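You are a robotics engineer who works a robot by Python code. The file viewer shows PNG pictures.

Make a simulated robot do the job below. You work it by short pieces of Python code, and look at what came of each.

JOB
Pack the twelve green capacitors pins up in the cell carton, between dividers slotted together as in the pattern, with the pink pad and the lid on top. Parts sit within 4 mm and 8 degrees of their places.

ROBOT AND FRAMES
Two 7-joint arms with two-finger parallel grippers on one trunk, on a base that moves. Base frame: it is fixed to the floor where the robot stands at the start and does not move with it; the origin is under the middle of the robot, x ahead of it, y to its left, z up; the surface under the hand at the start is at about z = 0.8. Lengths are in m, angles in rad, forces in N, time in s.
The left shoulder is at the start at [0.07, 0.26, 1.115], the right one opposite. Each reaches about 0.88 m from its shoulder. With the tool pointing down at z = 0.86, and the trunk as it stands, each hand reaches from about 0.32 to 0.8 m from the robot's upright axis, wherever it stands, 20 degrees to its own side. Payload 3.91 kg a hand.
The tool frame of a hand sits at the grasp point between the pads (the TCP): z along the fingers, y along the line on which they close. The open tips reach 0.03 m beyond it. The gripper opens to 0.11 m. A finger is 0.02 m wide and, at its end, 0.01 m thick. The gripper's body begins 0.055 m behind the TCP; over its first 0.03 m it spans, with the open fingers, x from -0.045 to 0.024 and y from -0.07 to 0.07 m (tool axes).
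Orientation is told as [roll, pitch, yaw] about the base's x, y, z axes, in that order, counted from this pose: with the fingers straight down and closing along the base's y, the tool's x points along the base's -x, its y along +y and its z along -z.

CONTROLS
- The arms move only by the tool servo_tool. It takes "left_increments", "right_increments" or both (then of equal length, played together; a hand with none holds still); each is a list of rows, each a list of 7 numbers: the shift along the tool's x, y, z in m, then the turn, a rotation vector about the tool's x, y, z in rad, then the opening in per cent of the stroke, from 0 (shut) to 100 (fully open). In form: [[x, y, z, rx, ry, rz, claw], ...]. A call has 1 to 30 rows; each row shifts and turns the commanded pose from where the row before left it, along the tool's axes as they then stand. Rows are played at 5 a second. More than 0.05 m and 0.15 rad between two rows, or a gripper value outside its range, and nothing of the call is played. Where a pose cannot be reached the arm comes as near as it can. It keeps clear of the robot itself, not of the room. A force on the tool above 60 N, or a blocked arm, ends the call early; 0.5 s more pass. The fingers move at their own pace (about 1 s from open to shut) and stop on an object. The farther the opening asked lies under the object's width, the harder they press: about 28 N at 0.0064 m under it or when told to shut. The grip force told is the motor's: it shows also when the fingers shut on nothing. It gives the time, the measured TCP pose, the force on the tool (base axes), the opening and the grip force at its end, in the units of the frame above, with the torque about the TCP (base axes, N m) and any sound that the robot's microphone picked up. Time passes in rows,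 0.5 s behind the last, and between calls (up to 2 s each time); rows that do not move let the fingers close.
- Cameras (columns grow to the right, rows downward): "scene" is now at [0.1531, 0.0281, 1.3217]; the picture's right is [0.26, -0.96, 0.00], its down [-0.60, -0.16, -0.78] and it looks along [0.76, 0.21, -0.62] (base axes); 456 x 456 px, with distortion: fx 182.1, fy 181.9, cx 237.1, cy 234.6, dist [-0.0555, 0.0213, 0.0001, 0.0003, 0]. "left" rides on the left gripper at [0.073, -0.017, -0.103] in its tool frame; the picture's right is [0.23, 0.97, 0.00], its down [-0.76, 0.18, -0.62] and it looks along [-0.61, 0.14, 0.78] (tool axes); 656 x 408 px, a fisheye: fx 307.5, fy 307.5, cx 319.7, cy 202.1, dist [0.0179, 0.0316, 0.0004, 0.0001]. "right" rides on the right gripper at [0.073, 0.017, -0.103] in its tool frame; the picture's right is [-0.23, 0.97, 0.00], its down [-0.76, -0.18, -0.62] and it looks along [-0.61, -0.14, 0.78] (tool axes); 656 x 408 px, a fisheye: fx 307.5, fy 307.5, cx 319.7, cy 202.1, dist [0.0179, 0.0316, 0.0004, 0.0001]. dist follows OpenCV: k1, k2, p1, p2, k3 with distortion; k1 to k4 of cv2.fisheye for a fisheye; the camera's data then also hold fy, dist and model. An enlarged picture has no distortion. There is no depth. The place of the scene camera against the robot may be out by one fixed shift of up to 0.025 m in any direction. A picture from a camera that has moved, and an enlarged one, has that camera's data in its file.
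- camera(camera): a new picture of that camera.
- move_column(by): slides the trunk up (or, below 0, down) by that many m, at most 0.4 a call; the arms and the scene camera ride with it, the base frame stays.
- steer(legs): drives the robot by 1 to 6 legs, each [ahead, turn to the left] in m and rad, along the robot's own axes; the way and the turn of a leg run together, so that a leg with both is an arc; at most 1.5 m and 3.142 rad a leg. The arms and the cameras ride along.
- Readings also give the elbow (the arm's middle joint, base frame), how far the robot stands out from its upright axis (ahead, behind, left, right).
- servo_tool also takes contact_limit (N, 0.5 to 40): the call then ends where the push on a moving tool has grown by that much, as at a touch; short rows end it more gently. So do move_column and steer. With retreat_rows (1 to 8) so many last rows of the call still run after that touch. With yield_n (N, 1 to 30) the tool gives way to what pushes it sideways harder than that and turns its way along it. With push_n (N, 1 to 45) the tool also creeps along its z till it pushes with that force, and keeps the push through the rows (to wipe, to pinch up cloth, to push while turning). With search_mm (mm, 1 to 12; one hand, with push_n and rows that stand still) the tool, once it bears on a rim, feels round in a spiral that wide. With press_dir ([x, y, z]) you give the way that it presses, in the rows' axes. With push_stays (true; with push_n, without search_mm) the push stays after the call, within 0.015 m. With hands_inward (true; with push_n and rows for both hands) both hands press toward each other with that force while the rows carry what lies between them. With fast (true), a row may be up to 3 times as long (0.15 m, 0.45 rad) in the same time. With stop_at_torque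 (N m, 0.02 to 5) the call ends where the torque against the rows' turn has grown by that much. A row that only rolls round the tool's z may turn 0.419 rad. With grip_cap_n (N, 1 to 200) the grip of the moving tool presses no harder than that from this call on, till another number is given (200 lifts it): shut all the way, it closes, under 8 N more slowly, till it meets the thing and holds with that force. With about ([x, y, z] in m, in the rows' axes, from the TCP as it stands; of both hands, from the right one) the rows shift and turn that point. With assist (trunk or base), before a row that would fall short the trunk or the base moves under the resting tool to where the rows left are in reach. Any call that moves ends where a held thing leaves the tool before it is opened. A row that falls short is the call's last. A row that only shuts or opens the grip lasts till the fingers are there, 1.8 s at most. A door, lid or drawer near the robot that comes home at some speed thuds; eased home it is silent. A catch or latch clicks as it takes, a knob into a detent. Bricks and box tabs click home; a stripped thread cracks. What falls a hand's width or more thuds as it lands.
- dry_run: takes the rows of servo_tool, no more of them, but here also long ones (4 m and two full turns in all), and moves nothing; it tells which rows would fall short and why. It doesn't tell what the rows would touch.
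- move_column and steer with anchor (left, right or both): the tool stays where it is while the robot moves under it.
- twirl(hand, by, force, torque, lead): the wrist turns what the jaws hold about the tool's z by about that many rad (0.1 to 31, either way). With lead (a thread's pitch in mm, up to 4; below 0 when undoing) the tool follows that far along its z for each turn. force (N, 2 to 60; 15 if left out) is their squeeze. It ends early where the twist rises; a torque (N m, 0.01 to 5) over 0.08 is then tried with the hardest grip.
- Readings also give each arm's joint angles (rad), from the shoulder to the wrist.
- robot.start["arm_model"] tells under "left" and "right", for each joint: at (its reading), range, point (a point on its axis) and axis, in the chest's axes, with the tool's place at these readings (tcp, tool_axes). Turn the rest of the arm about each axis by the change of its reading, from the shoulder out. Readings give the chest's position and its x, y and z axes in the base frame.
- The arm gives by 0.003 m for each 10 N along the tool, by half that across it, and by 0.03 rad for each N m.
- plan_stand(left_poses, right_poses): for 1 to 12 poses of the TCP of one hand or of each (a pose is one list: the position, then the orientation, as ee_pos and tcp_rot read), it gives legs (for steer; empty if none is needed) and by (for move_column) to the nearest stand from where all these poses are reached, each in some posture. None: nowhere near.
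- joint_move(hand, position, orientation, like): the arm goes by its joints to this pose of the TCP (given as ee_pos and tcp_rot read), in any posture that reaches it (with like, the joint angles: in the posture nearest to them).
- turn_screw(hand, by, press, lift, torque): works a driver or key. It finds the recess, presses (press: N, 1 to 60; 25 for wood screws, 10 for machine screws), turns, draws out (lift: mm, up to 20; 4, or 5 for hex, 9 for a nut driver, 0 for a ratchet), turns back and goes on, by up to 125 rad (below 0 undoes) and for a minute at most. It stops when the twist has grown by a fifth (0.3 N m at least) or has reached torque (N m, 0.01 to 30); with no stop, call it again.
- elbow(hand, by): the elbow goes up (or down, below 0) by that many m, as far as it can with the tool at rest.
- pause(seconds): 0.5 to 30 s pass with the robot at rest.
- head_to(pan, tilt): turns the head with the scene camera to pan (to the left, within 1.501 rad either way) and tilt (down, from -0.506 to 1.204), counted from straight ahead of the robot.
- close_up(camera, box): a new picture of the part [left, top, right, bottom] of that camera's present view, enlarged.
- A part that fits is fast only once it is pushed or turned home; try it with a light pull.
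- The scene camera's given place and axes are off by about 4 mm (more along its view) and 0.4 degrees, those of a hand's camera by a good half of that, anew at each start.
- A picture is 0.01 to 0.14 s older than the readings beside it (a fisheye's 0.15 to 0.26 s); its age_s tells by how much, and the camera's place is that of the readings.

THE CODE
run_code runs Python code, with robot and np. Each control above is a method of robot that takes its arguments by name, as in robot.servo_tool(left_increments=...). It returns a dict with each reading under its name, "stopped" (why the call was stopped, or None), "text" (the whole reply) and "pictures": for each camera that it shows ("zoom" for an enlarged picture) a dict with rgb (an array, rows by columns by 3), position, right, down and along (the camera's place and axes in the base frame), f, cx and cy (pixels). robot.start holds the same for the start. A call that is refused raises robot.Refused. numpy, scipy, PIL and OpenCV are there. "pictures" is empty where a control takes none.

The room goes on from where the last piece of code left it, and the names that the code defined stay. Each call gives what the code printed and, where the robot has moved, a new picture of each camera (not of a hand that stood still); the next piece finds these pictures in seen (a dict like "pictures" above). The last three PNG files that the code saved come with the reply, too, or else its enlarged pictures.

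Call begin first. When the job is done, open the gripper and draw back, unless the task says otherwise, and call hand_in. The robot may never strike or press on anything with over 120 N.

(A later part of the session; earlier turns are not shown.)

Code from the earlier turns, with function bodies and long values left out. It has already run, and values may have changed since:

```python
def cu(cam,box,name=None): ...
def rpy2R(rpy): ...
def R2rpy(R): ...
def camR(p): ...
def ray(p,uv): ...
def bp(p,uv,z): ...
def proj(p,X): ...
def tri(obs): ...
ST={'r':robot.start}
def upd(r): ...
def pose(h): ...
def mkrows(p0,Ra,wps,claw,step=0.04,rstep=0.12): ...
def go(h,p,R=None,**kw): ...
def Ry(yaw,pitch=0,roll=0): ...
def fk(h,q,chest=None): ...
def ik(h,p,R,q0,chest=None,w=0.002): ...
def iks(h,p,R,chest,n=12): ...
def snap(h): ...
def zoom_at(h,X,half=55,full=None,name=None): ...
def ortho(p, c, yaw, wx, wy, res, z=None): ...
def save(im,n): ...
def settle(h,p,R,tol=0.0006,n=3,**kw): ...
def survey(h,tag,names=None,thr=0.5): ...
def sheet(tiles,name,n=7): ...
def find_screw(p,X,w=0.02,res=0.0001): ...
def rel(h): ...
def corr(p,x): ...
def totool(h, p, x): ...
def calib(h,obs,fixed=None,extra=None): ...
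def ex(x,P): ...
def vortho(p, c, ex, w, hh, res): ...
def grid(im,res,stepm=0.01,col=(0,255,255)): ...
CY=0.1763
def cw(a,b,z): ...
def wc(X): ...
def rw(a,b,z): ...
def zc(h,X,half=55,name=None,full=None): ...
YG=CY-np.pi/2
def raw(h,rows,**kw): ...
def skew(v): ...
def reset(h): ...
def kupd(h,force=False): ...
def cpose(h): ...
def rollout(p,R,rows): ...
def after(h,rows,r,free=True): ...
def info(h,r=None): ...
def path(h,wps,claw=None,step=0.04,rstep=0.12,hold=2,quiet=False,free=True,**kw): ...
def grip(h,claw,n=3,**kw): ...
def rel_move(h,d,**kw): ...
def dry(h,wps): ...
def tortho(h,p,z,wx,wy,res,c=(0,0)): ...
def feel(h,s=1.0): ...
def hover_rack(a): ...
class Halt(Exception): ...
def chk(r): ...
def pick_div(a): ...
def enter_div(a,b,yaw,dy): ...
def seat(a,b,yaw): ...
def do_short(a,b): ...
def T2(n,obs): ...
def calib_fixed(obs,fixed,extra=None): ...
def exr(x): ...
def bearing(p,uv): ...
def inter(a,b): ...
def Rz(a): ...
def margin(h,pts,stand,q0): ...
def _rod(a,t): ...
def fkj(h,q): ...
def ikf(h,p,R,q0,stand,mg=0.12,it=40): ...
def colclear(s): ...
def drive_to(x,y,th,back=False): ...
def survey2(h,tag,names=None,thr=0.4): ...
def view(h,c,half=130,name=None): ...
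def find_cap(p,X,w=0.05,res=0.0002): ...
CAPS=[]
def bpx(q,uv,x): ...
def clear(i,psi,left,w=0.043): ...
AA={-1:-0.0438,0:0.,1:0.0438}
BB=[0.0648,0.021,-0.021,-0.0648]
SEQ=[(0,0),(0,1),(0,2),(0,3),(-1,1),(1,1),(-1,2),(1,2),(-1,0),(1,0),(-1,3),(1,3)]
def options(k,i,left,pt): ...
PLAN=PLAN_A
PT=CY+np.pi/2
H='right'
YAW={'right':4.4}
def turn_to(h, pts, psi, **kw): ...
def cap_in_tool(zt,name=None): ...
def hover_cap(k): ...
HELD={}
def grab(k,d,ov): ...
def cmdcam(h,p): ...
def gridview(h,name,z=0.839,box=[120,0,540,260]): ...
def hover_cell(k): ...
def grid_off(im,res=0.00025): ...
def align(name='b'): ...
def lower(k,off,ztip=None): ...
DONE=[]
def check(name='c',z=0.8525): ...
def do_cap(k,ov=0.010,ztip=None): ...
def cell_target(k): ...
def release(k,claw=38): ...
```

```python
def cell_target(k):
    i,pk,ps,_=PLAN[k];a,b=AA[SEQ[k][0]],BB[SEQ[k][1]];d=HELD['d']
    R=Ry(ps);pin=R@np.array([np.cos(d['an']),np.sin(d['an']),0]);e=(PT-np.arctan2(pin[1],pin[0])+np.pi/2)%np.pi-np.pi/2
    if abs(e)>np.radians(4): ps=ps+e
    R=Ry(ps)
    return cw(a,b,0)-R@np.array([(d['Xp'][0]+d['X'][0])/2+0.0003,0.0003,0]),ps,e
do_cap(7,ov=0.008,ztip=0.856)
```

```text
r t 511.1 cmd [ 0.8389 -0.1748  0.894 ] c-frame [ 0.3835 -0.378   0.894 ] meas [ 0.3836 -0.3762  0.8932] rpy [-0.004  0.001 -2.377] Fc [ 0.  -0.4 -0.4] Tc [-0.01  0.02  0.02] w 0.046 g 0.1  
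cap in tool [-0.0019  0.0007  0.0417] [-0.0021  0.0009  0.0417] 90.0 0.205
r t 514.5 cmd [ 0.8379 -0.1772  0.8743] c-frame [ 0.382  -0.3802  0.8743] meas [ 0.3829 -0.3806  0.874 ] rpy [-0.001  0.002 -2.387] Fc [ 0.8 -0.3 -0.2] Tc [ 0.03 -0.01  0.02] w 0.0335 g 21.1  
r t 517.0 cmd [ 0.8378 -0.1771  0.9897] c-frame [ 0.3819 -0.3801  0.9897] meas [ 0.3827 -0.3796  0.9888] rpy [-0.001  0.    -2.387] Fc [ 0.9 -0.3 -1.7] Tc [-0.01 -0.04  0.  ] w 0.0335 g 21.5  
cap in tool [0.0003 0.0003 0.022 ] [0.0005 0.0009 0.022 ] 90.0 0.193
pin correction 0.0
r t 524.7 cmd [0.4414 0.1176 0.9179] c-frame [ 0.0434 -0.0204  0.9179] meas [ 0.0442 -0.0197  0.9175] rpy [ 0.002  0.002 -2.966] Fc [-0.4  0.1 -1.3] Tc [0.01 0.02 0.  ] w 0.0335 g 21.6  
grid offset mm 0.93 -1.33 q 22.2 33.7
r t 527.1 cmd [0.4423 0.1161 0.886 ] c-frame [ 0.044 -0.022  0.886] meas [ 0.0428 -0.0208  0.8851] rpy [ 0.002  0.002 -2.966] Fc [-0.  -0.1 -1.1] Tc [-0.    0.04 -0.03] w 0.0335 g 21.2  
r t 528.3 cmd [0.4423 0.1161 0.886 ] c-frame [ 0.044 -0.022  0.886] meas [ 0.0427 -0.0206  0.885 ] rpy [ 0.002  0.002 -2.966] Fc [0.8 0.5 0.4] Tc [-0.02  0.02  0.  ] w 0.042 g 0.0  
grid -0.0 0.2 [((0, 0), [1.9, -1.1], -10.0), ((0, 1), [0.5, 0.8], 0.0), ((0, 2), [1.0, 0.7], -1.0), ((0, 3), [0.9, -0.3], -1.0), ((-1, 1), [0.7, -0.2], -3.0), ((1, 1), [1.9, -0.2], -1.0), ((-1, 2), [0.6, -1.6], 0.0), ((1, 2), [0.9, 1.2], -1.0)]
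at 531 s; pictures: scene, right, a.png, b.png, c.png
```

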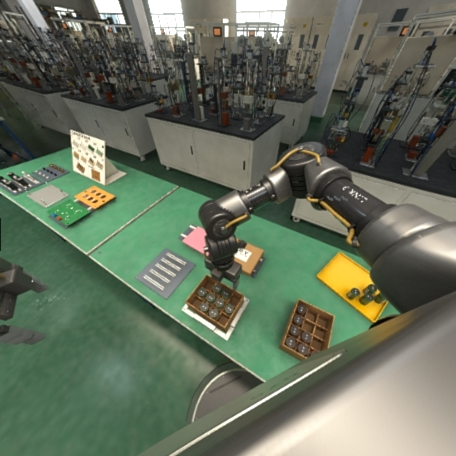

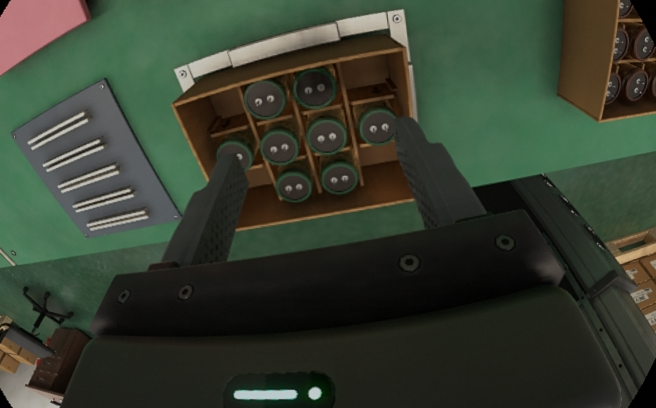

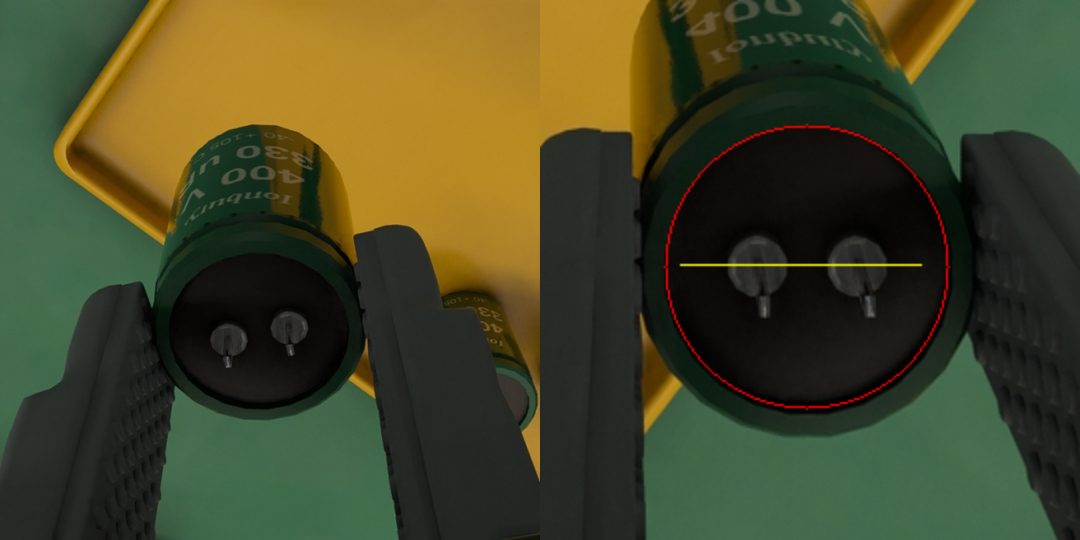

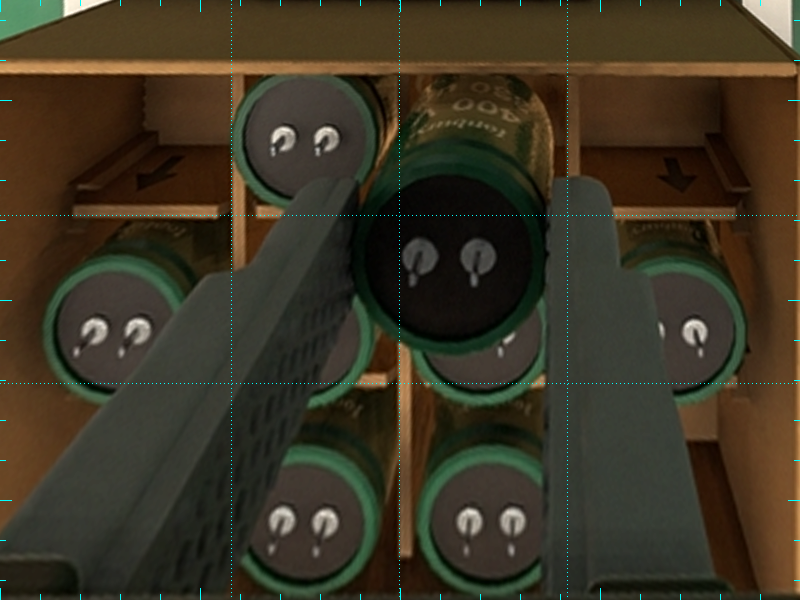

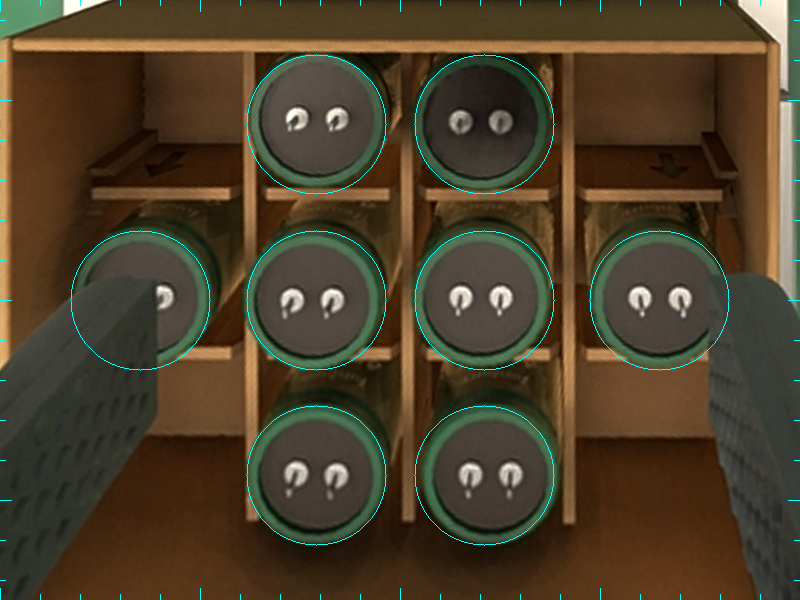

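```python
import itertools
pref={8:CY+0.75*np.pi,9:CY+1.25*np.pi,10:CY+1.25*np.pi,11:CY+1.75*np.pi}
best=None
for perm in itertools.permutations([7,11,8,10]):
    tot=0;pl=[]
    for n,i in enumerate(perm):
        k=8+n;c=[]
        for dp in np.arange(-0.8,0.81,0.05):
            ps=pref[k]+dp;pk=(ps-(PT-CAPS[i]['phi']))%(2*np.pi)
            if pk<5.1 and ps>2.3 and clear(i,pk,perm[n:])>0.008: c.append((abs(dp),i,pk,ps,clear(i,pk,perm[n:])))
        if not c: tot=99;break
        tot+=min(c)[0];pl.append(min(c)[1:])
    if best is None or tot<best[0]: best=(tot,pl)
print(best);PLAN=tuple(PLAN[:8])+tuple(best[1])
k=8;d=hover_cap(k);grab(k,d,0.007);hover_cell(k);off=align();lower(k,off,0.8712)
cu('right',[200,20,440,260],'c');
```

```text
(np.float64(2.6645352591003757e-15), [(10, np.float64(0.9882938105994208), np.float64(2.532494490192345), np.float64(0.008447320393506291)), (11, np.float64(0.44505895925855476), np.float64(4.103290816987243), np.float64(0.015868647497483138)), (8, np.float64(4.084070449666732), np.float64(4.103290816987243), np.float64(0.013173581670833448)), (7, np.float64(4.214970143566307), np.float64(5.674087143782139), 0.03)])
r t 537.7 cmd [ 0.7921 -0.2864  0.894 ] c-frame [ 0.3178 -0.4797  0.894 ] meas [ 0.3193 -0.4793  0.8934] rpy [0.    0.001 0.986] Fc [0.2 0.9 0. ] Tc [-0.01 -0.01  0.01] w 0.0466 g 0.0  
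cap in tool [0.0025 0.0011 0.0417] [0.0027 0.0011 0.0417] 43.5 0.221
r t 541.1 cmd [ 0.7901 -0.2877  0.8754] c-frame [ 0.3156 -0.4806  0.8754] meas [ 0.3157 -0.481   0.8757] rpy [0.002 0.001 0.986] Fc [ 0.5 -0.3 -0.4] Tc [-0.03 -0.    0.06] w 0.0347 g 21.4  
r t 543.9 cmd [ 0.7902 -0.2883  0.9901] c-frame [ 0.3156 -0.4812  0.9901] meas [ 0.3156 -0.4836  0.9904] rpy [0.002 0.001 0.986] Fc [-0.5 -0.6  0.1] Tc [-0.02 -0.02  0.01] w 0.0347 g 20.8  
cap in tool [-0.0011  0.0003  0.023 ] [-0.0009  0.0003  0.023 ] 43.5 0.209
pin correction -1.5000000000000084
r t 552.2 cmd [0.341  0.186  0.9188] c-frame [-0.0435  0.0645  0.9188] meas [-0.0443  0.0646  0.9184] rpy [ 0.002 -0.001  2.533] Fc [ 0.6  0.5 -0.6] Tc [0.   0.   0.01] w 0.0347 g 20.9  
grid offset mm 1.88 0.43 q 25.3 60.7
r t 554.0 cmd [0.3431 0.1868 0.9012] c-frame [-0.0412  0.0649  0.9012] meas [-0.0429  0.066   0.9014] rpy [ 0.    -0.001  2.533] Fc [0.4 0.1 0.7] Tc [-0.02 -0.04  0.01] w 0.0347 g 21.6
at 554 s; pictures: scene, right, a.png, b.png, c.png
```

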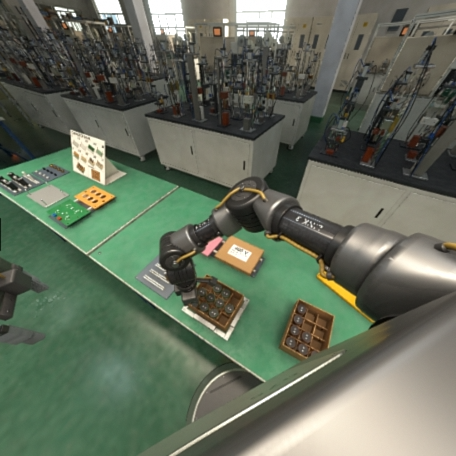

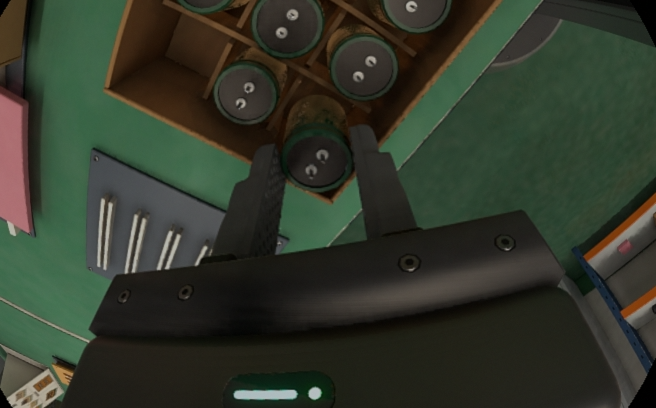

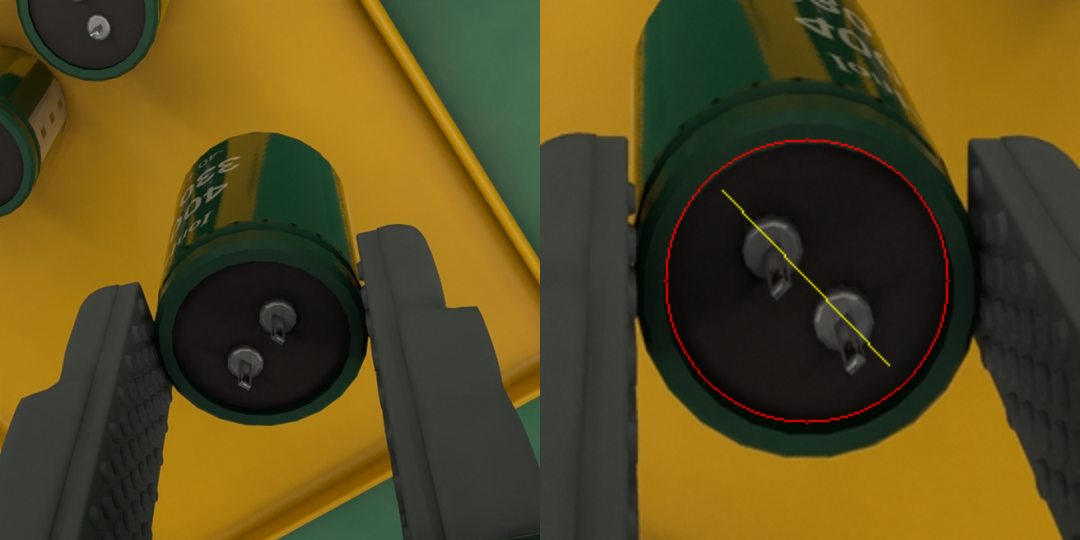

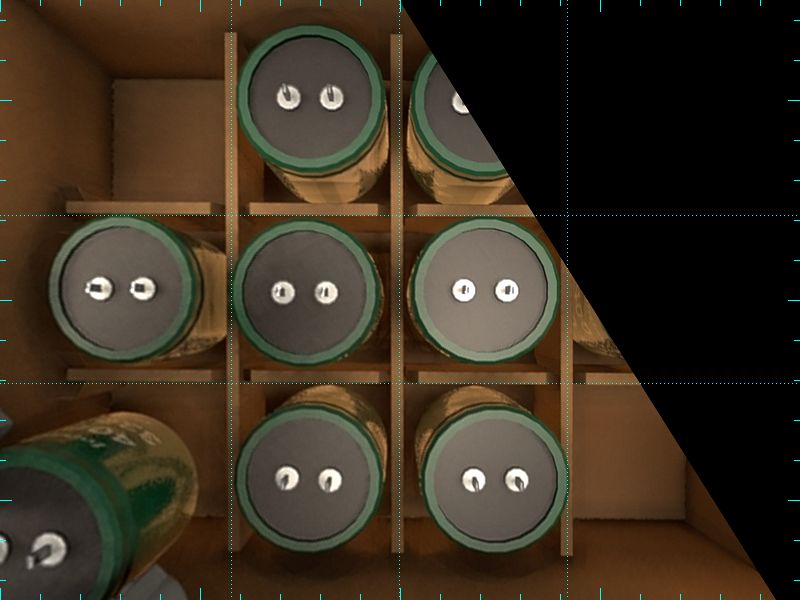

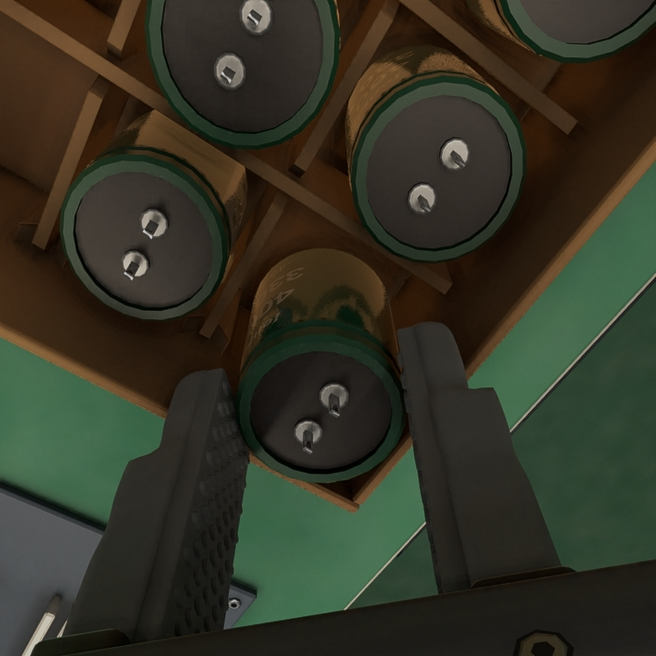

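```python
def release(k,claw=38):
    grip(H,claw,n=4)
    p,R=cpose(H)
    chk(go(H,[p[0],p[1],max(p[2]+0.012,0.905)],R,step=0.008,quiet=True,hold=0,free=False))
    chk(go(H,[p[0],p[1],0.985],R,step=0.03,quiet=True,claw=90,hold=3))
    DONE.append(k)
release(8,40);check()
```

```text
r t 555.2 cmd [0.3431 0.1868 0.9012] c-frame [-0.0412  0.0649  0.9012] meas [-0.0425  0.0656  0.9014] rpy [ 0.    -0.001  2.533] Fc [0.2 0.8 0.2] Tc [ 0.04  0.02 -0.01] w 0.0436 g 0.3  
grid 0.7 0.3 [((0, 0), [0.5, -1.0], 0.0), ((0, 1), [-0.4, 0.4], -1.0), ((-1, 1), [0.2, -0.3], -3.0), ((1, 1), [0.6, -0.6], -1.0), ((-1, 0), [0.2, 0.5], -1.0)]
at 557 s; pictures: scene, right, c.png
```

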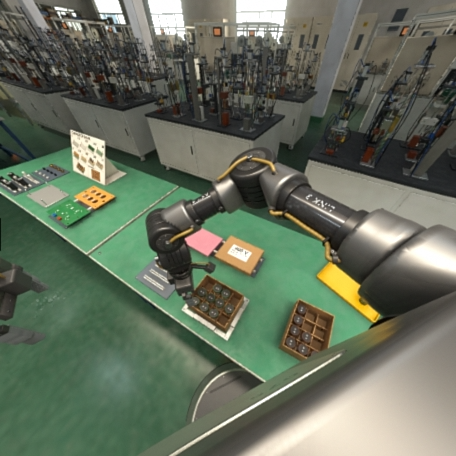

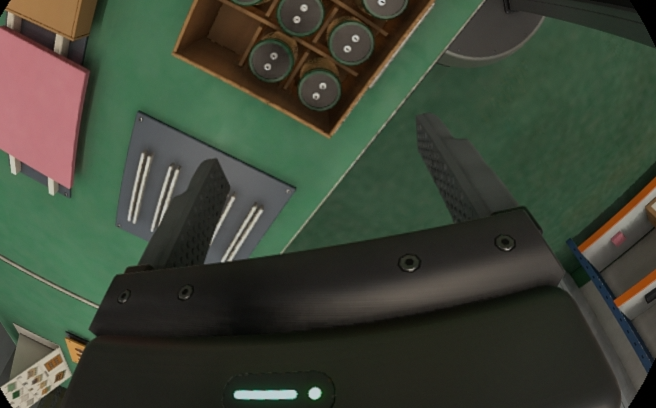

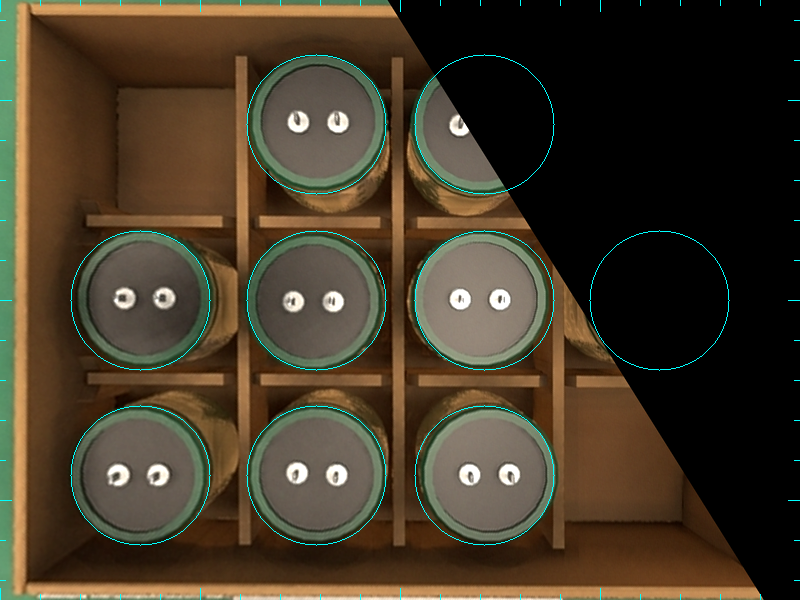

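```python
def do_corner(k):
    d=hover_cap(k);grab(k,d,0.007);hover_cell(k);off=align();lower(k,off,0.8712);release(k,40);check()
do_corner(9)
```

```text
r t 564.2 cmd [ 0.8041 -0.337   0.8939] c-frame [ 0.3208 -0.5316  0.8939] meas [ 0.3213 -0.5317  0.8931] rpy [ 0.003 -0.001  0.448] Fc [0.7 0.6 0. ] Tc [0. 0. 0.] w 0.0456 g 0.0  
cap in tool [0.0021 0.0007 0.0416] [0.0025 0.0005 0.0416] 136.5 0.213
r t 567.3 cmd [ 0.8024 -0.3376  0.8751] c-frame [ 0.3189 -0.5319  0.8751] meas [ 0.3195 -0.5327  0.8742] rpy [ 0.003 -0.001  0.448] Fc [ 1.  -0.3  0.9] Tc [ 0.    0.01 -0.02] w 0.0342 g 21.2  
r t 570.0 cmd [ 0.8025 -0.3378  0.9894] c-frame [ 0.319  -0.5321  0.9894] meas [ 0.3198 -0.5336  0.9875] rpy [ 0.003 -0.001  0.448] Fc [ 0.1 -0.2 -0.8] Tc [-0.01  0.    0.03] w 0.0342 g 22.2  
cap in tool [-0.0009  0.0001  0.023 ] [-0.0005 -0.0001  0.023 ] 135.0 0.214
pin correction -1.0177774980683254e-13
r t 582.8 cmd [0.4272 0.2022 0.9192] c-frame [0.0442 0.0653 0.9192] meas [0.0451 0.0653 0.9196] rpy [ 0.    0.   -2.18] Fc [-0.2  0.  -0.9] Tc [-0.   -0.02  0.  ] w 0.0342 g 21.6  
grid offset mm 0.2 -0.3 q 20.4 26.4
r t 584.6 cmd [0.4271 0.2018 0.9012] c-frame [0.0441 0.065  0.9012] meas [0.0467 0.0643 0.9001] rpy [ 0.    0.   -2.18] Fc [-0.6  0.8 -0.6] Tc [-0.03 -0.    0.01] w 0.0342 g 21.7  
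r t 585.8 cmd [0.4271 0.2018 0.9012] c-frame [0.0441 0.065  0.9012] meas [0.0468 0.0646 0.9   ] rpy [ 0.    0.   -2.18] Fc [ 0.2 -0.1 -0.4] Tc [ 0.01 -0.01 -0.02] w 0.0435 g 0.2  
grid 0.6 1.0 [((0, 0), [1.1, -0.3], 0.0), ((0, 1), [0.3, 1.3], 0.0), ((0, 2), [1.0, 1.6], -1.0), ((0, 3), [0.7, 1.0], -1.0), ((-1, 1), [1.0, 0.3], -3.0), ((1, 1), [1.6, 0.2], 0.0), ((-1, 2), [1.0, -0.9], 0.0), ((1, 2), [0.8, 1.8], 0.0), ((-1, 0), [0.7, 1.2], 0.0), ((1, 0), [1.4, 0.3], 0.0)]
at 588 s; pictures: scene, right, a.png, b.png, c.png
```

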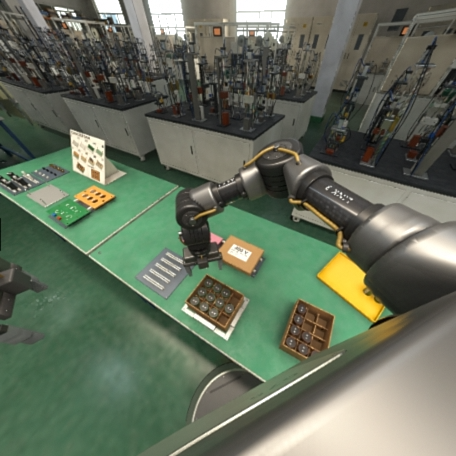

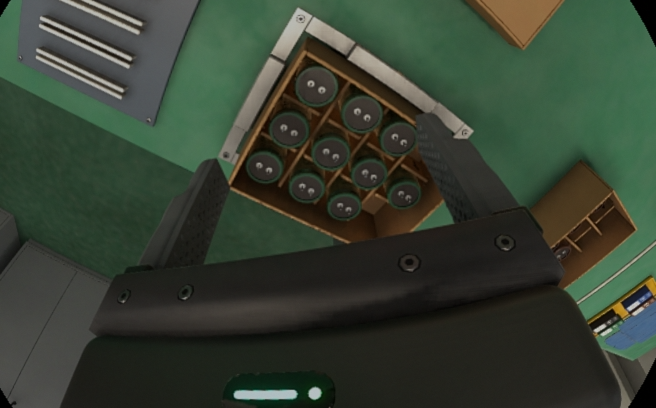

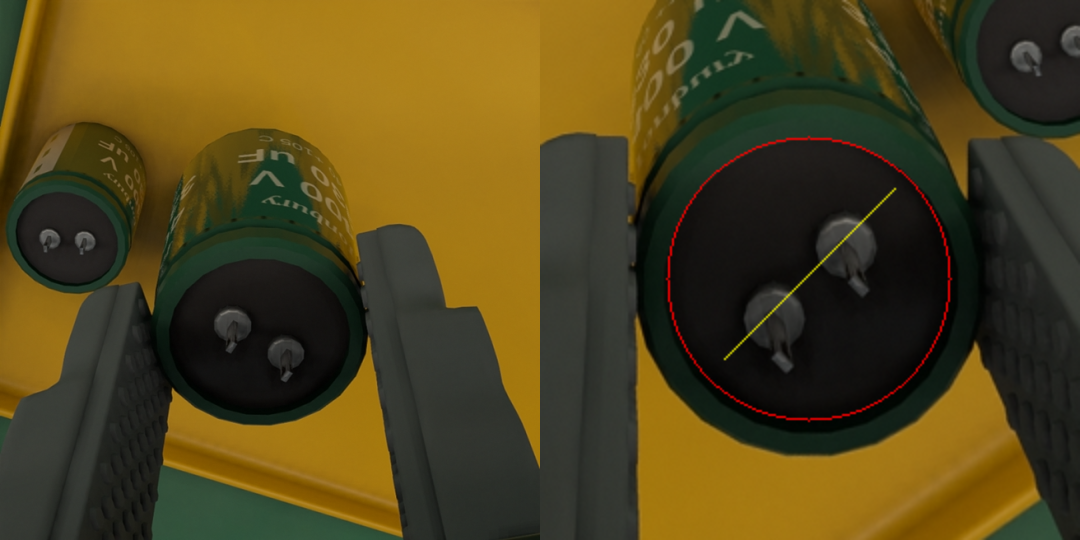

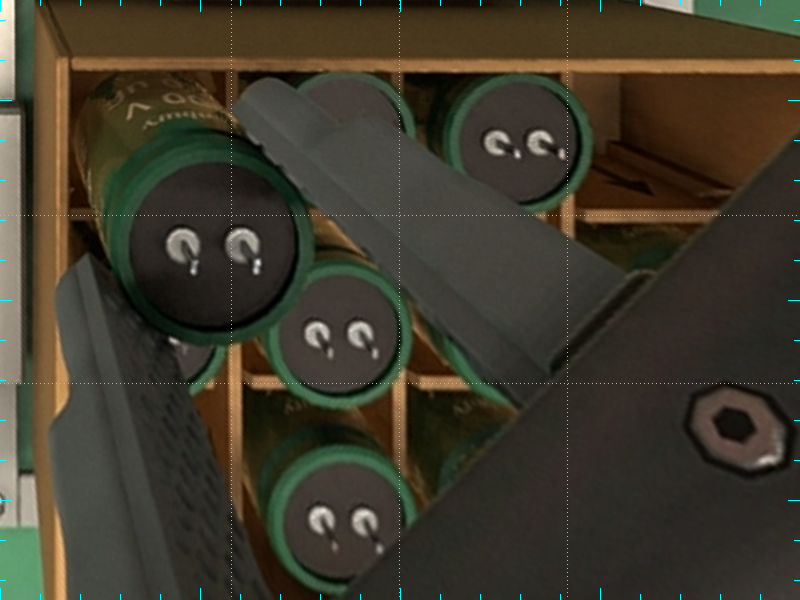

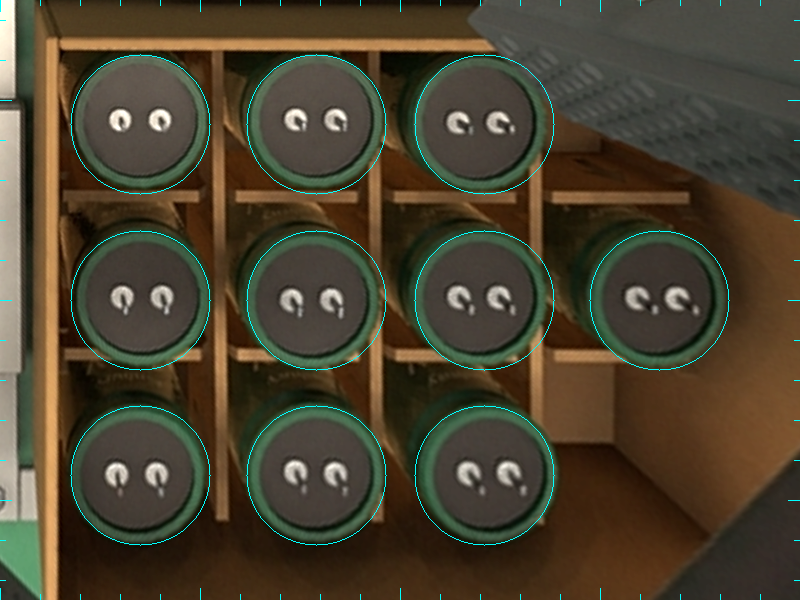

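```python
do_corner(10);do_corner(11)
```

```text
r t 595.4 cmd [ 0.8513 -0.3846  0.8944] c-frame [ 0.3588 -0.5868  0.8944] meas [ 0.359  -0.5875  0.8945] rpy [-0.003 -0.002 -2.199] Fc [-0.4 -0.6  1.1] Tc [0.01 0.01 0.01] w 0.0462 g 0.1  
cap in tool [-0.0015 -0.0017  0.0421] [-0.0009 -0.0017  0.0421] 135.0 0.202
r t 598.8 cmd [ 0.8492 -0.3847  0.8755] c-frame [ 0.3568 -0.5864  0.8755] meas [ 0.3584 -0.5866  0.876 ] rpy [-0.001  0.005 -2.196] Fc [-0.3 -0.4  0.2] Tc [-0.03  0.02 -0.01] w 0.0344 g 21.8  
r t 601.4 cmd [ 0.8492 -0.385   0.9898] c-frame [ 0.3567 -0.5867  0.9898] meas [ 0.357  -0.5873  0.9893] rpy [-0.002 -0.002 -2.197] Fc [-0.6  0.6 -0.8] Tc [ 0.02  0.03 -0.01] w 0.0344 g 21.9  
cap in tool [0.0001 0.0003 0.023 ] [0.0011 0.0005 0.023 ] 135.0 0.183
pin correction -1.0177774980683254e-13
r t 610.6 cmd [0.3625 0.0576 0.9194] c-frame [-0.0448 -0.0656  0.9194] meas [-0.0452 -0.0666  0.9204] rpy [ 0.003  0.    -2.181] Fc [ 1.7 -0.4 -1. ] Tc [-0.01  0.01 -0.01] w 0.0344 g 22.0  
grid offset mm 0.51 0.79 q 39.6 57.7
r t 612.4 cmd [0.3629 0.0589 0.9012] c-frame [-0.0441 -0.0644  0.9012] meas [-0.0451 -0.0645  0.9019] rpy [ 0.003  0.    -2.181] Fc [-0.  -1.4  0. ] Tc [-0.04 -0.   -0.01] w 0.0344 g 21.7  
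r t 613.8 cmd [0.3629 0.0589 0.9012] c-frame [-0.0441 -0.0644  0.9012] meas [-0.0449 -0.0644  0.9018] rpy [ 0.003  0.    -2.181] Fc [-0.   0.3  0.4] Tc [ 0.01 -0.   -0.03] w 0.0437 g 0.0  
grid 0.7 -0.1 [((0, 1), [-0.2, 0.3], 0.0), ((0, 2), [0.5, 1.0], -1.0), ((0, 3), [0.5, 0.8], -1.0), ((-1, 1), [1.0, -0.7], -3.0), ((-1, 2), [0.9, -1.5], 0.0), ((1, 2), [0.1, 1.1], 0.0), ((-1, 0), [0.6, -0.4], 0.0), ((-1, 3), [0.3, 1.3], -1.0)]
r t 622.3 cmd [ 0.8558 -0.3379  0.8951] c-frame [ 0.3715 -0.5415  0.8951] meas [ 0.3708 -0.5418  0.897 ] rpy [ 0.    -0.002 -2.068] Fc [ 0.4  0.4 -0.7] Tc [ 0.03 -0.02 -0.02] w 0.0461 g 0.2  
cap in tool [ 0.0003 -0.0007  0.0428] [ 0.0007 -0.0009  0.0428] 43.5 0.188
r t 625.5 cmd [ 0.8553 -0.3378  0.8751] c-frame [ 0.371  -0.5414  0.8751] meas [ 0.3718 -0.5429  0.8741] rpy [ 0.    -0.002 -2.068] Fc [-0.  -0.7  0.8] Tc [-0.04  0.01 -0.02] w 0.0344 g 21.4  
r t 628.0 cmd [ 0.8551 -0.3378  0.9902] c-frame [ 0.3708 -0.5414  0.9902] meas [ 0.3703 -0.5431  0.9907] rpy [ 0.    -0.002 -2.069] Fc [ 0.7  0.8 -0.7] Tc [ 0.   -0.04  0.01] w 0.0344 g 21.2  
cap in tool [-0.0009  0.0003  0.023 ] [-0.0007  0.0003  0.023 ] 37.5 0.185
pin correction -7.5000000000000675
r t 636.2 cmd [0.4495 0.0744 0.9188] c-frame [ 0.0438 -0.0644  0.9188] meas [ 0.045  -0.064   0.9184] rpy [ 0.001  0.005 -0.741] Fc [-0.3  0.1 -1. ] Tc [ 0.01 -0.    0.03] w 0.0344 g 21.8  
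grid offset mm 0.48 -0.42 q 39.7 76.4
r t 638.3 cmd [0.4496 0.0738 0.9014] c-frame [ 0.0437 -0.065   0.9014] meas [ 0.0445 -0.0641  0.9013] rpy [ 0.001  0.005 -0.741] Fc [ 0.7 -0.3  1.8] Tc [ 0.03 -0.04 -0.03] w 0.0344 g 21.5 STOP stopped in row 8 (right hand): the force on the tool changed by as much as was asked; the commanded pose now lies on the row's line, as far along as the tool got 
Traceback (most recent call last):
  File "code66", line 2, in <module>
    do_corner(10);do_corner(11)
                  ~~~~~~~~~^^^^
  File "code65", line 3, in do_corner
    d=hover_cap(k);grab(k,d,0.007);hover_cell(k);off=align();lower(k,off,0.8712);release(k,40);check()
                                                             ~~~~~^^^^^^^^^^^^^^
  File "code55", line 24, in lower
    chk(path(H,[(t+[0,0,z0],Ry(ps)),(t+[0,0,ztip+0.03],Ry(ps))],step=0.004,contact_limit=3,free=False))
    ~~~^^^^^^^^^^^^^^^^^^^^^^^^^^^^^^^^^^^^^^^^^^^^^^^^^^^^^^^^^^^^^^^^^^^^^^^^^^^^^^^^^^^^^^^^^^^^^^^^
  File "code30", line 4, in chk
    if r['stopped']: raise Halt(r['stopped'])
                     ^^^^^^^^^^^^^^^^^^^^^^^^
Halt: stopped in row 8 (right hand): the force on the tool changed by as much as was asked; the commanded pose now lies on the row's line, as far along as the tool got
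at 638 s; pictures: scene, right, c.png, a.png, b.png
```

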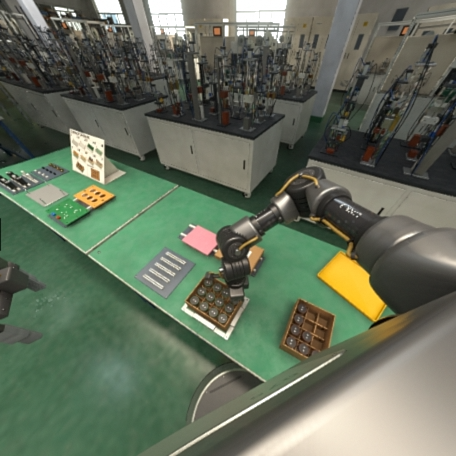

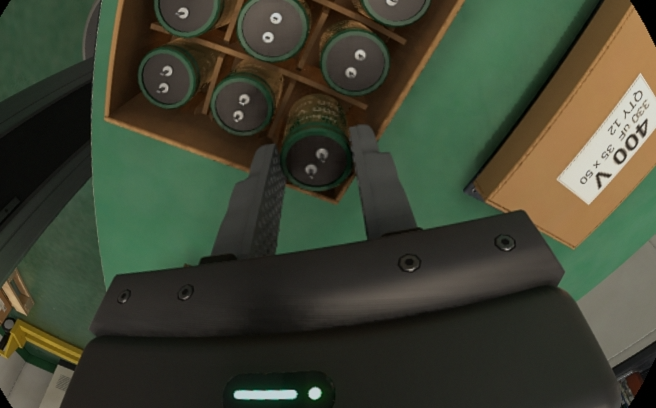

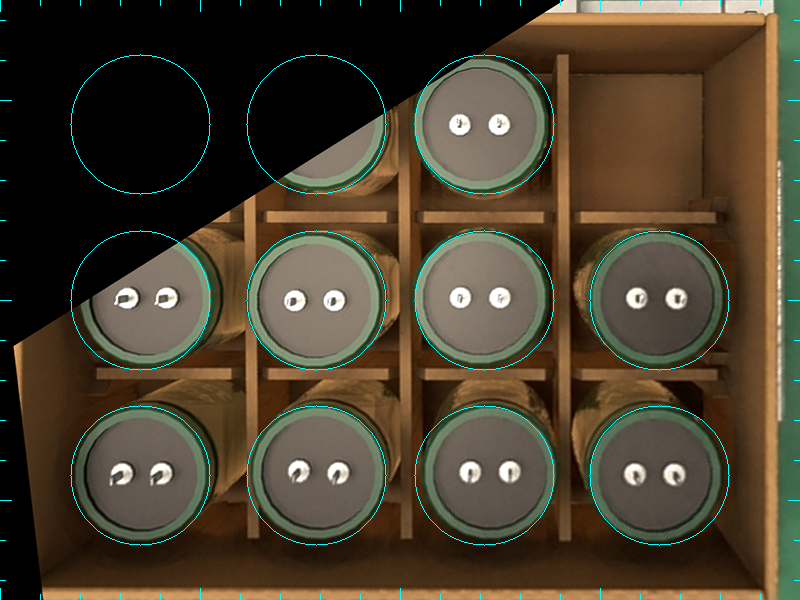

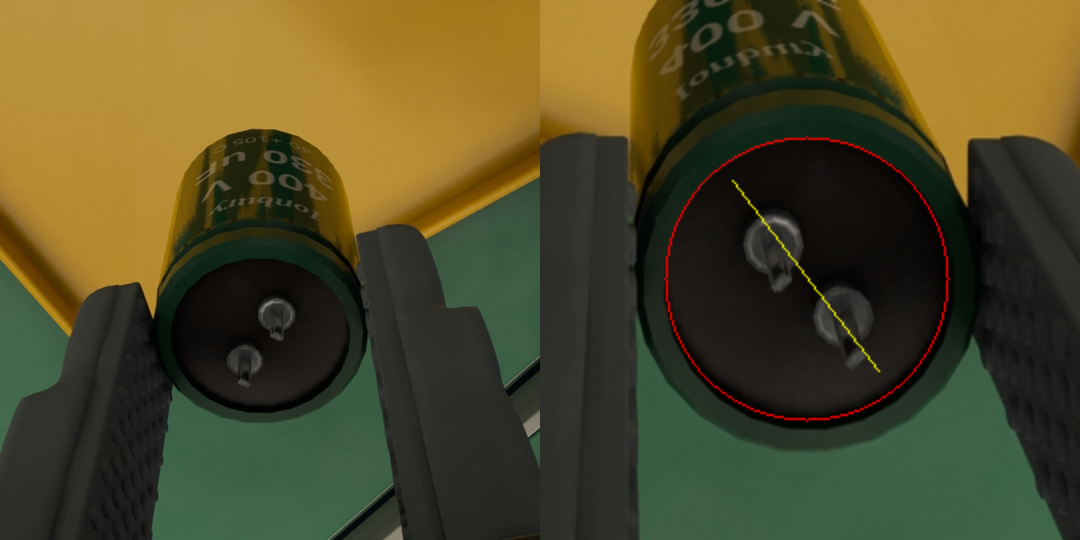

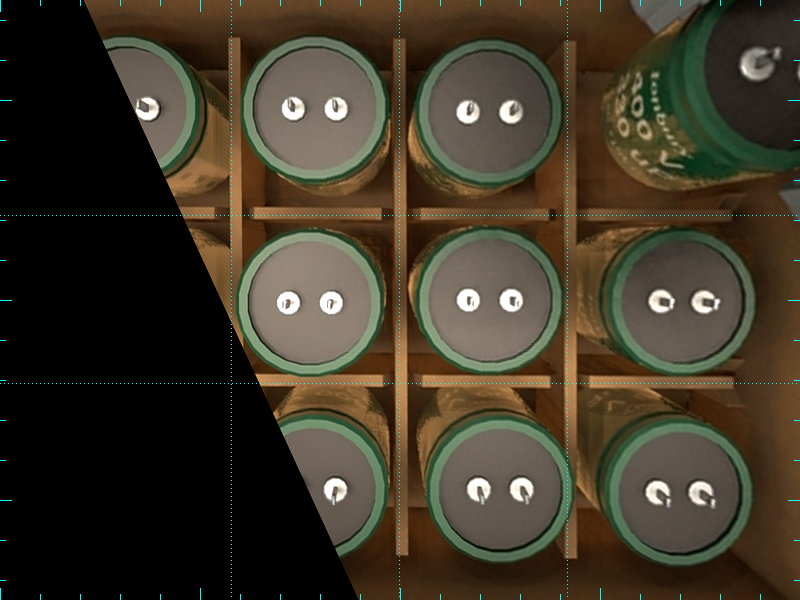

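```python
p,R=cpose(H)
chk(go(H,p+[0,0,0.002],R,quiet=True))
ps=PLAN[11][2]-np.radians(1.0);YAW[H]=ps
chk(go(H,p+[0,0,0.002],Ry(ps),rstep=0.04,contact_limit=3))
feel(H,0.5)
release(11,40)
chk(turn_to(H,[cw(0.03,0.0,1.0)],CY+np.pi,claw=100,hold=3))
check('c');cu(H,[190,0,450,240],'a');
```

```text
r t 640.2 cmd [0.4495 0.0738 0.9034] c-frame [ 0.0437 -0.065   0.9034] meas [ 0.0445 -0.064   0.9032] rpy [ 0.     0.003 -0.626] Fc [ 0.   0.6 -0.1] Tc [ 0.02 -0.04 -0.01] w 0.0344 g 22.1  
r t 640.7 cmd [0.4495 0.0738 0.9034] c-frame [ 0.0437 -0.065   0.9034] meas [ 0.0444 -0.064   0.9032] rpy [ 0.     0.003 -0.626] Fc [ 0.3 -0.8 -0.3] Tc [0.01 0.03 0.04] w 0.0344 g 21.9  
r t 642.3 cmd [0.4495 0.0738 0.9034] c-frame [ 0.0437 -0.065   0.9034] meas [ 0.0462 -0.0636  0.9033] rpy [ 0.     0.003 -0.626] Fc [ 0.8 -1.4 -0.1] Tc [-0.02  0.01 -0.02] w 0.0436 g 0.1  
r t 649.2 cmd [0.4246 0.1353 1.    ] c-frame [ 0.03 -0.    1.  ] meas [ 0.0297 -0.0001  0.9998] rpy [-0.001 -0.002 -2.965] Fc [-0.1 -0.7  0.3] Tc [-0.01  0.    0.02] w 0.1102 g 0.0  
grid 0.9 0.0 [((0, 0), [1.2, -0.9], 0.0), ((0, 1), [0.2, 0.7], 0.0), ((0, 2), [0.9, 1.0], 0.0), ((0, 3), [0.8, 0.4], -1.0), ((-1, 1), [1.1, -0.3], -3.0), ((1, 1), [1.5, -0.2], 0.0), ((-1, 2), [1.1, -1.5], 0.0), ((1, 2), [0.8, 0.8], -1.0), ((-1, 0), [0.6, 0.4], 0.0), ((1, 0), [1.3, -0.1], -1.0), ((-1, 3), [0.5, 0.8], -1.0), ((1, 3), [0.8, 0.8], -1.0)]
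at 649 s; pictures: scene, right, c.png, a.png
```

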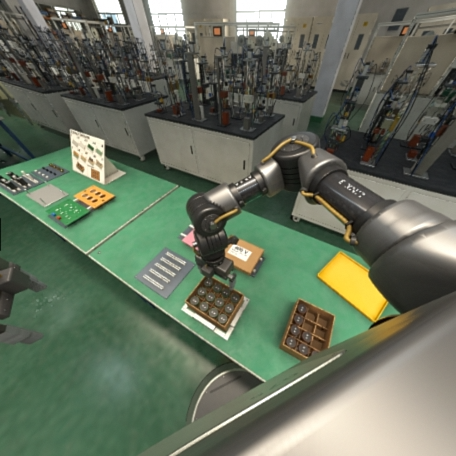

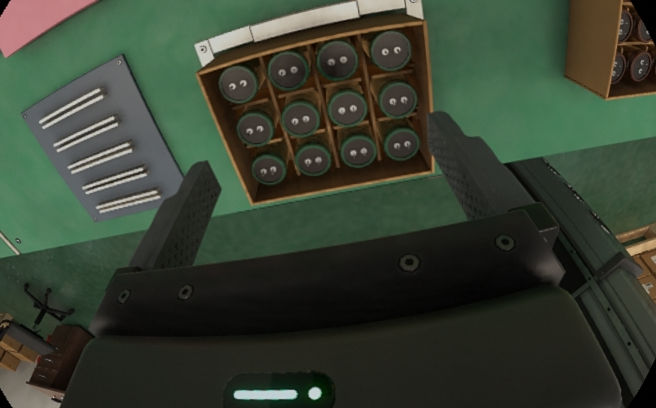

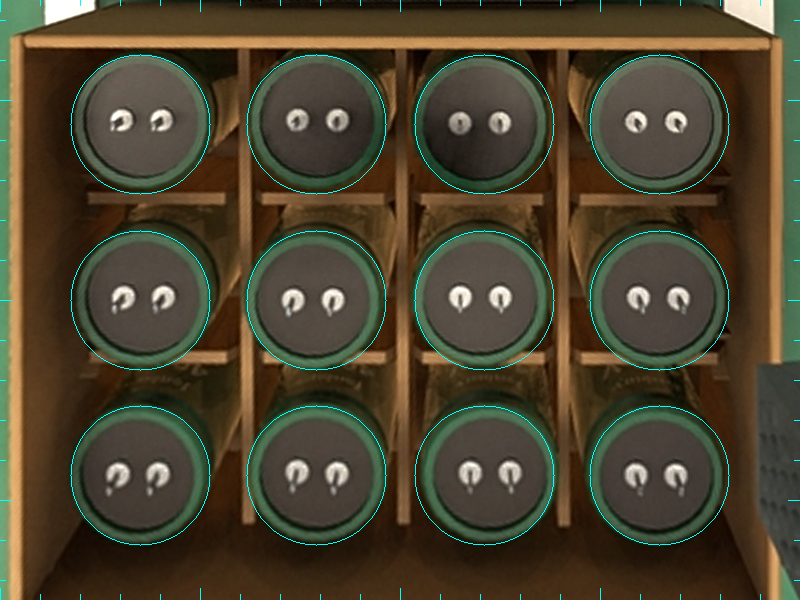

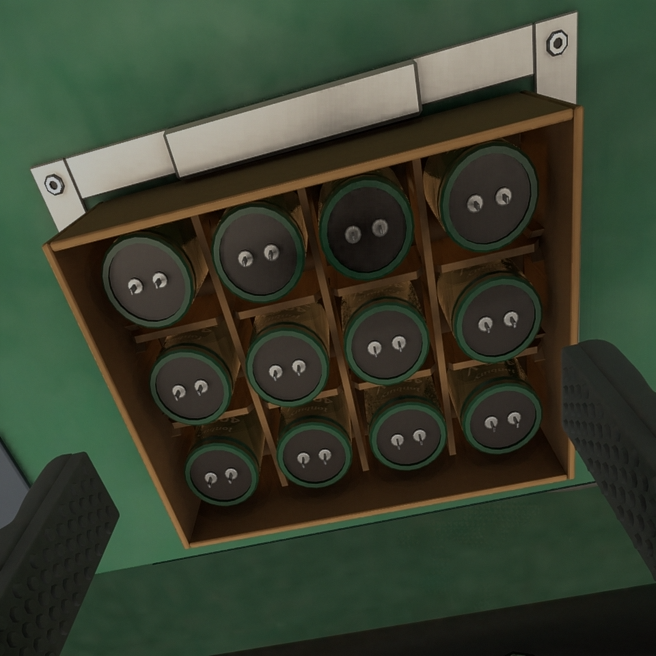

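```python
YR=CY+np.pi/2
ptsL=[cw(0.235,0.34,0.85),cw(0.235,0.34,0.94),cw(0.25,0.14,0.855),cw(0.25,0.14,0.95),cw(0,0.10,0.88),cw(0,0.10,0.96)]
ptsR=[cw(0.235,0.145,0.85),cw(0.235,0.145,0.94),cw(0.25,-0.075,0.855),cw(0.25,-0.075,0.95),cw(0,-0.10,0.88),cw(0,-0.10,0.96)]
qL=np.array([1.5,0.5,-1.9,1.6,-1.2,0,1.3]);qR=np.array([1.5,0.1,-1.9,1.6,-1.2,0,1.3])
res=[]
for a in (-0.42,-0.37,-0.32,-0.27):
  for b in (0.0,0.06,0.12,0.18):
    for th in (CY-0.2,CY,CY+0.2,CY+0.4):
      for zc_ in (1.22,1.30,1.38):
        s=cw(a,b,0);st=(s[0],s[1],th,zc_);best=0
        for mg in (0.1,0.2,0.3,0.4):
            if all(ikf('right',p,Ry(YR),qR,st,mg)[1]<1e-3 for p in ptsR) and all(ikf('left',p,Ry(YG),qL,st,mg)[1]<1e-3 for p in ptsL): best=mg
            else: break
        if best: res.append((best,a,b,round(th-CY,2),zc_))
for x in sorted(res,reverse=True)[:30]: print(x)
```

```text
(0.1, -0.27, 0.18, -0.2, 1.38)
at 649 s; pictures: none, as the robot has not moved
```

```python
def search(iL,iR,aa=(-0.42,-0.37,-0.32,-0.27,-0.22),bb=(0.0,0.06,0.12,0.18,0.24),tt=(-0.4,-0.2,0,0.2),zz=(1.22,1.30,1.38),n=14):
  res=[]
  for a in aa:
   for b in bb:
    for th in tt:
      for zc_ in zz:
        s=cw(a,b,0);st=(s[0],s[1],th+CY,zc_);best=0
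        if colclear(st)<0.06: continue
        for mg in (0.05,0.1,0.15,0.2,0.3,0.4):
            if all(ikf('right',ptsR[i],Ry(YR),qR,st,mg)[1]<1e-3 for i in iR) and all(ikf('left',ptsL[i],Ry(YG),qL,st,mg)[1]<1e-3 for i in iL): best=mg
            else: break
        if best: res.append((best,a,b,th,zc_))
  for x in sorted(res,reverse=True)[:n]: print(x)
print('pad');search([0,1,4,5],[0,1,4,5])
print('lid');search([2,3,4,5],[2,3,4,5],bb=(-0.06,0,0.06,0.12),n=8)
s=cw(-0.3,0.15,0);st=(s[0],s[1],CY-0.1,1.36)
for p in ptsR: q,e,_=ikf('right',p,Ry(YR),qR,st,0.1);print(q.round(2),round(e,4))
for p in ptsL: q,e,_=ikf('left',p,Ry(YG),qL,st,0.1);print(q.round(2),round(e,4))
```

```text
pad
(0.15, -0.37, 0.18, 0, 1.3)
(0.1, -0.22, 0.24, -0.4, 1.38)
(0.1, -0.27, 0.18, -0.2, 1.38)
(0.1, -0.32, 0.24, -0.2, 1.3)
(0.1, -0.32, 0.24, -0.2, 1.22)
(0.1, -0.32, 0.18, 0, 1.38)
(0.1, -0.32, 0.06, 0.2, 1.38)
(0.05, -0.22, 0.24, -0.4, 1.3)
(0.05, -0.22, 0.18, -0.2, 1.38)
(0.05, -0.22, 0.12, -0.2, 1.38)
(0.05, -0.27, 0.24, -0.2, 1.38)
(0.05, -0.27, 0.24, -0.2, 1.3)
(0.05, -0.27, 0.24, -0.4, 1.22)
(0.05, -0.27, 0.18, 0, 1.38)
lid
(0.3, -0.32, 0, 0, 1.38)
(0.2, -0.27, 0.12, -0.2, 1.38)
(0.2, -0.27, 0.06, -0.2, 1.38)
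(0.2, -0.27, 0, 0, 1.38)
(0.2, -0.27, -0.06, 0.2, 1.38)
(0.2, -0.32, 0.12, -0.2, 1.38)
(0.2, -0.32, 0.12, -0.2, 1.3)
(0.2, -0.32, 0.06, 0, 1.38)
[ 1.05 -0.3  -1.37  0.45 -1.23 -0.51  0.51] 0.0025
[ 1.42 -0.24 -1.99  0.97 -1.17  0.09  1.17] 0.0001
[ 1.32  0.19 -2.06  1.08 -0.98  0.02  0.86] 0.0001
[ 1.49  0.27 -2.    1.33 -1.11  0.03  0.98] 0.0
[ 1.26  0.53 -2.09  2.12 -1.1  -0.58  1.42] 0.0
[ 1.42  0.53 -2.03  2.34 -1.26 -0.46  1.67] 0.0
[ 1.29  0.46 -2.    1.4  -0.98 -0.16  1.05] 0.0
[ 1.45  0.52 -1.95  1.62 -1.13 -0.12  1.19] 0.0
[ 1.27 -0.06 -2.01  0.94 -1.06 -0.01  1.16] 0.0
[ 1.44  0.02 -1.92  1.21 -1.2   0.    1.32] 0.0001
[ 1.19 -0.14 -1.98  1.76 -1.29 -0.44  2.02] 0.0
[ 1.37 -0.16 -1.9   1.96 -1.37 -0.29  2.23] 0.0
at 649 s; pictures: none, as the robot has not moved
```

```python
search([0,1,4,5],[0,1,4,5],aa=(-0.38,-0.36,-0.34,-0.32),bb=(0.12,0.15,0.18,0.21),tt=(-0.1,0,0.1),zz=(1.28,1.31,1.34,1.37),n=10)
chk(turn_to('right',[[0.58,0.02,1.16]],2.7));print(ST['r']['right_joint angles'],ST['r']['chest position'])
```

```text
(0.15, -0.32, 0.18, -0.1, 1.34)
(0.15, -0.32, 0.15, 0, 1.37)
(0.15, -0.34, 0.21, -0.1, 1.34)
(0.15, -0.34, 0.21, -0.1, 1.31)
(0.15, -0.34, 0.21, -0.1, 1.28)
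(0.15, -0.34, 0.15, 0, 1.34)
(0.15, -0.34, 0.12, 0.1, 1.37)
(0.15, -0.36, 0.21, -0.1, 1.28)
(0.15, -0.36, 0.12, 0.1, 1.34)
(0.15, -0.38, 0.18, 0, 1.31)
r t 651.5 cmd [0.5803 0.0203 1.1602] c-frame [ 0.163  -0.1406  1.1602] meas [ 0.1637 -0.1402  1.1606] rpy [-0.002  0.     2.701] Fc [0.7 0.2 0.1] Tc [ 0.01 -0.   -0.02] w 0.1102 g 0.0  
[2.011, 0.773, -2.014, 2.306, -1.269, 0.145, 1.454] [0.139, -0.2129, 1.3785]
at 652 s; pictures: scene, right
```

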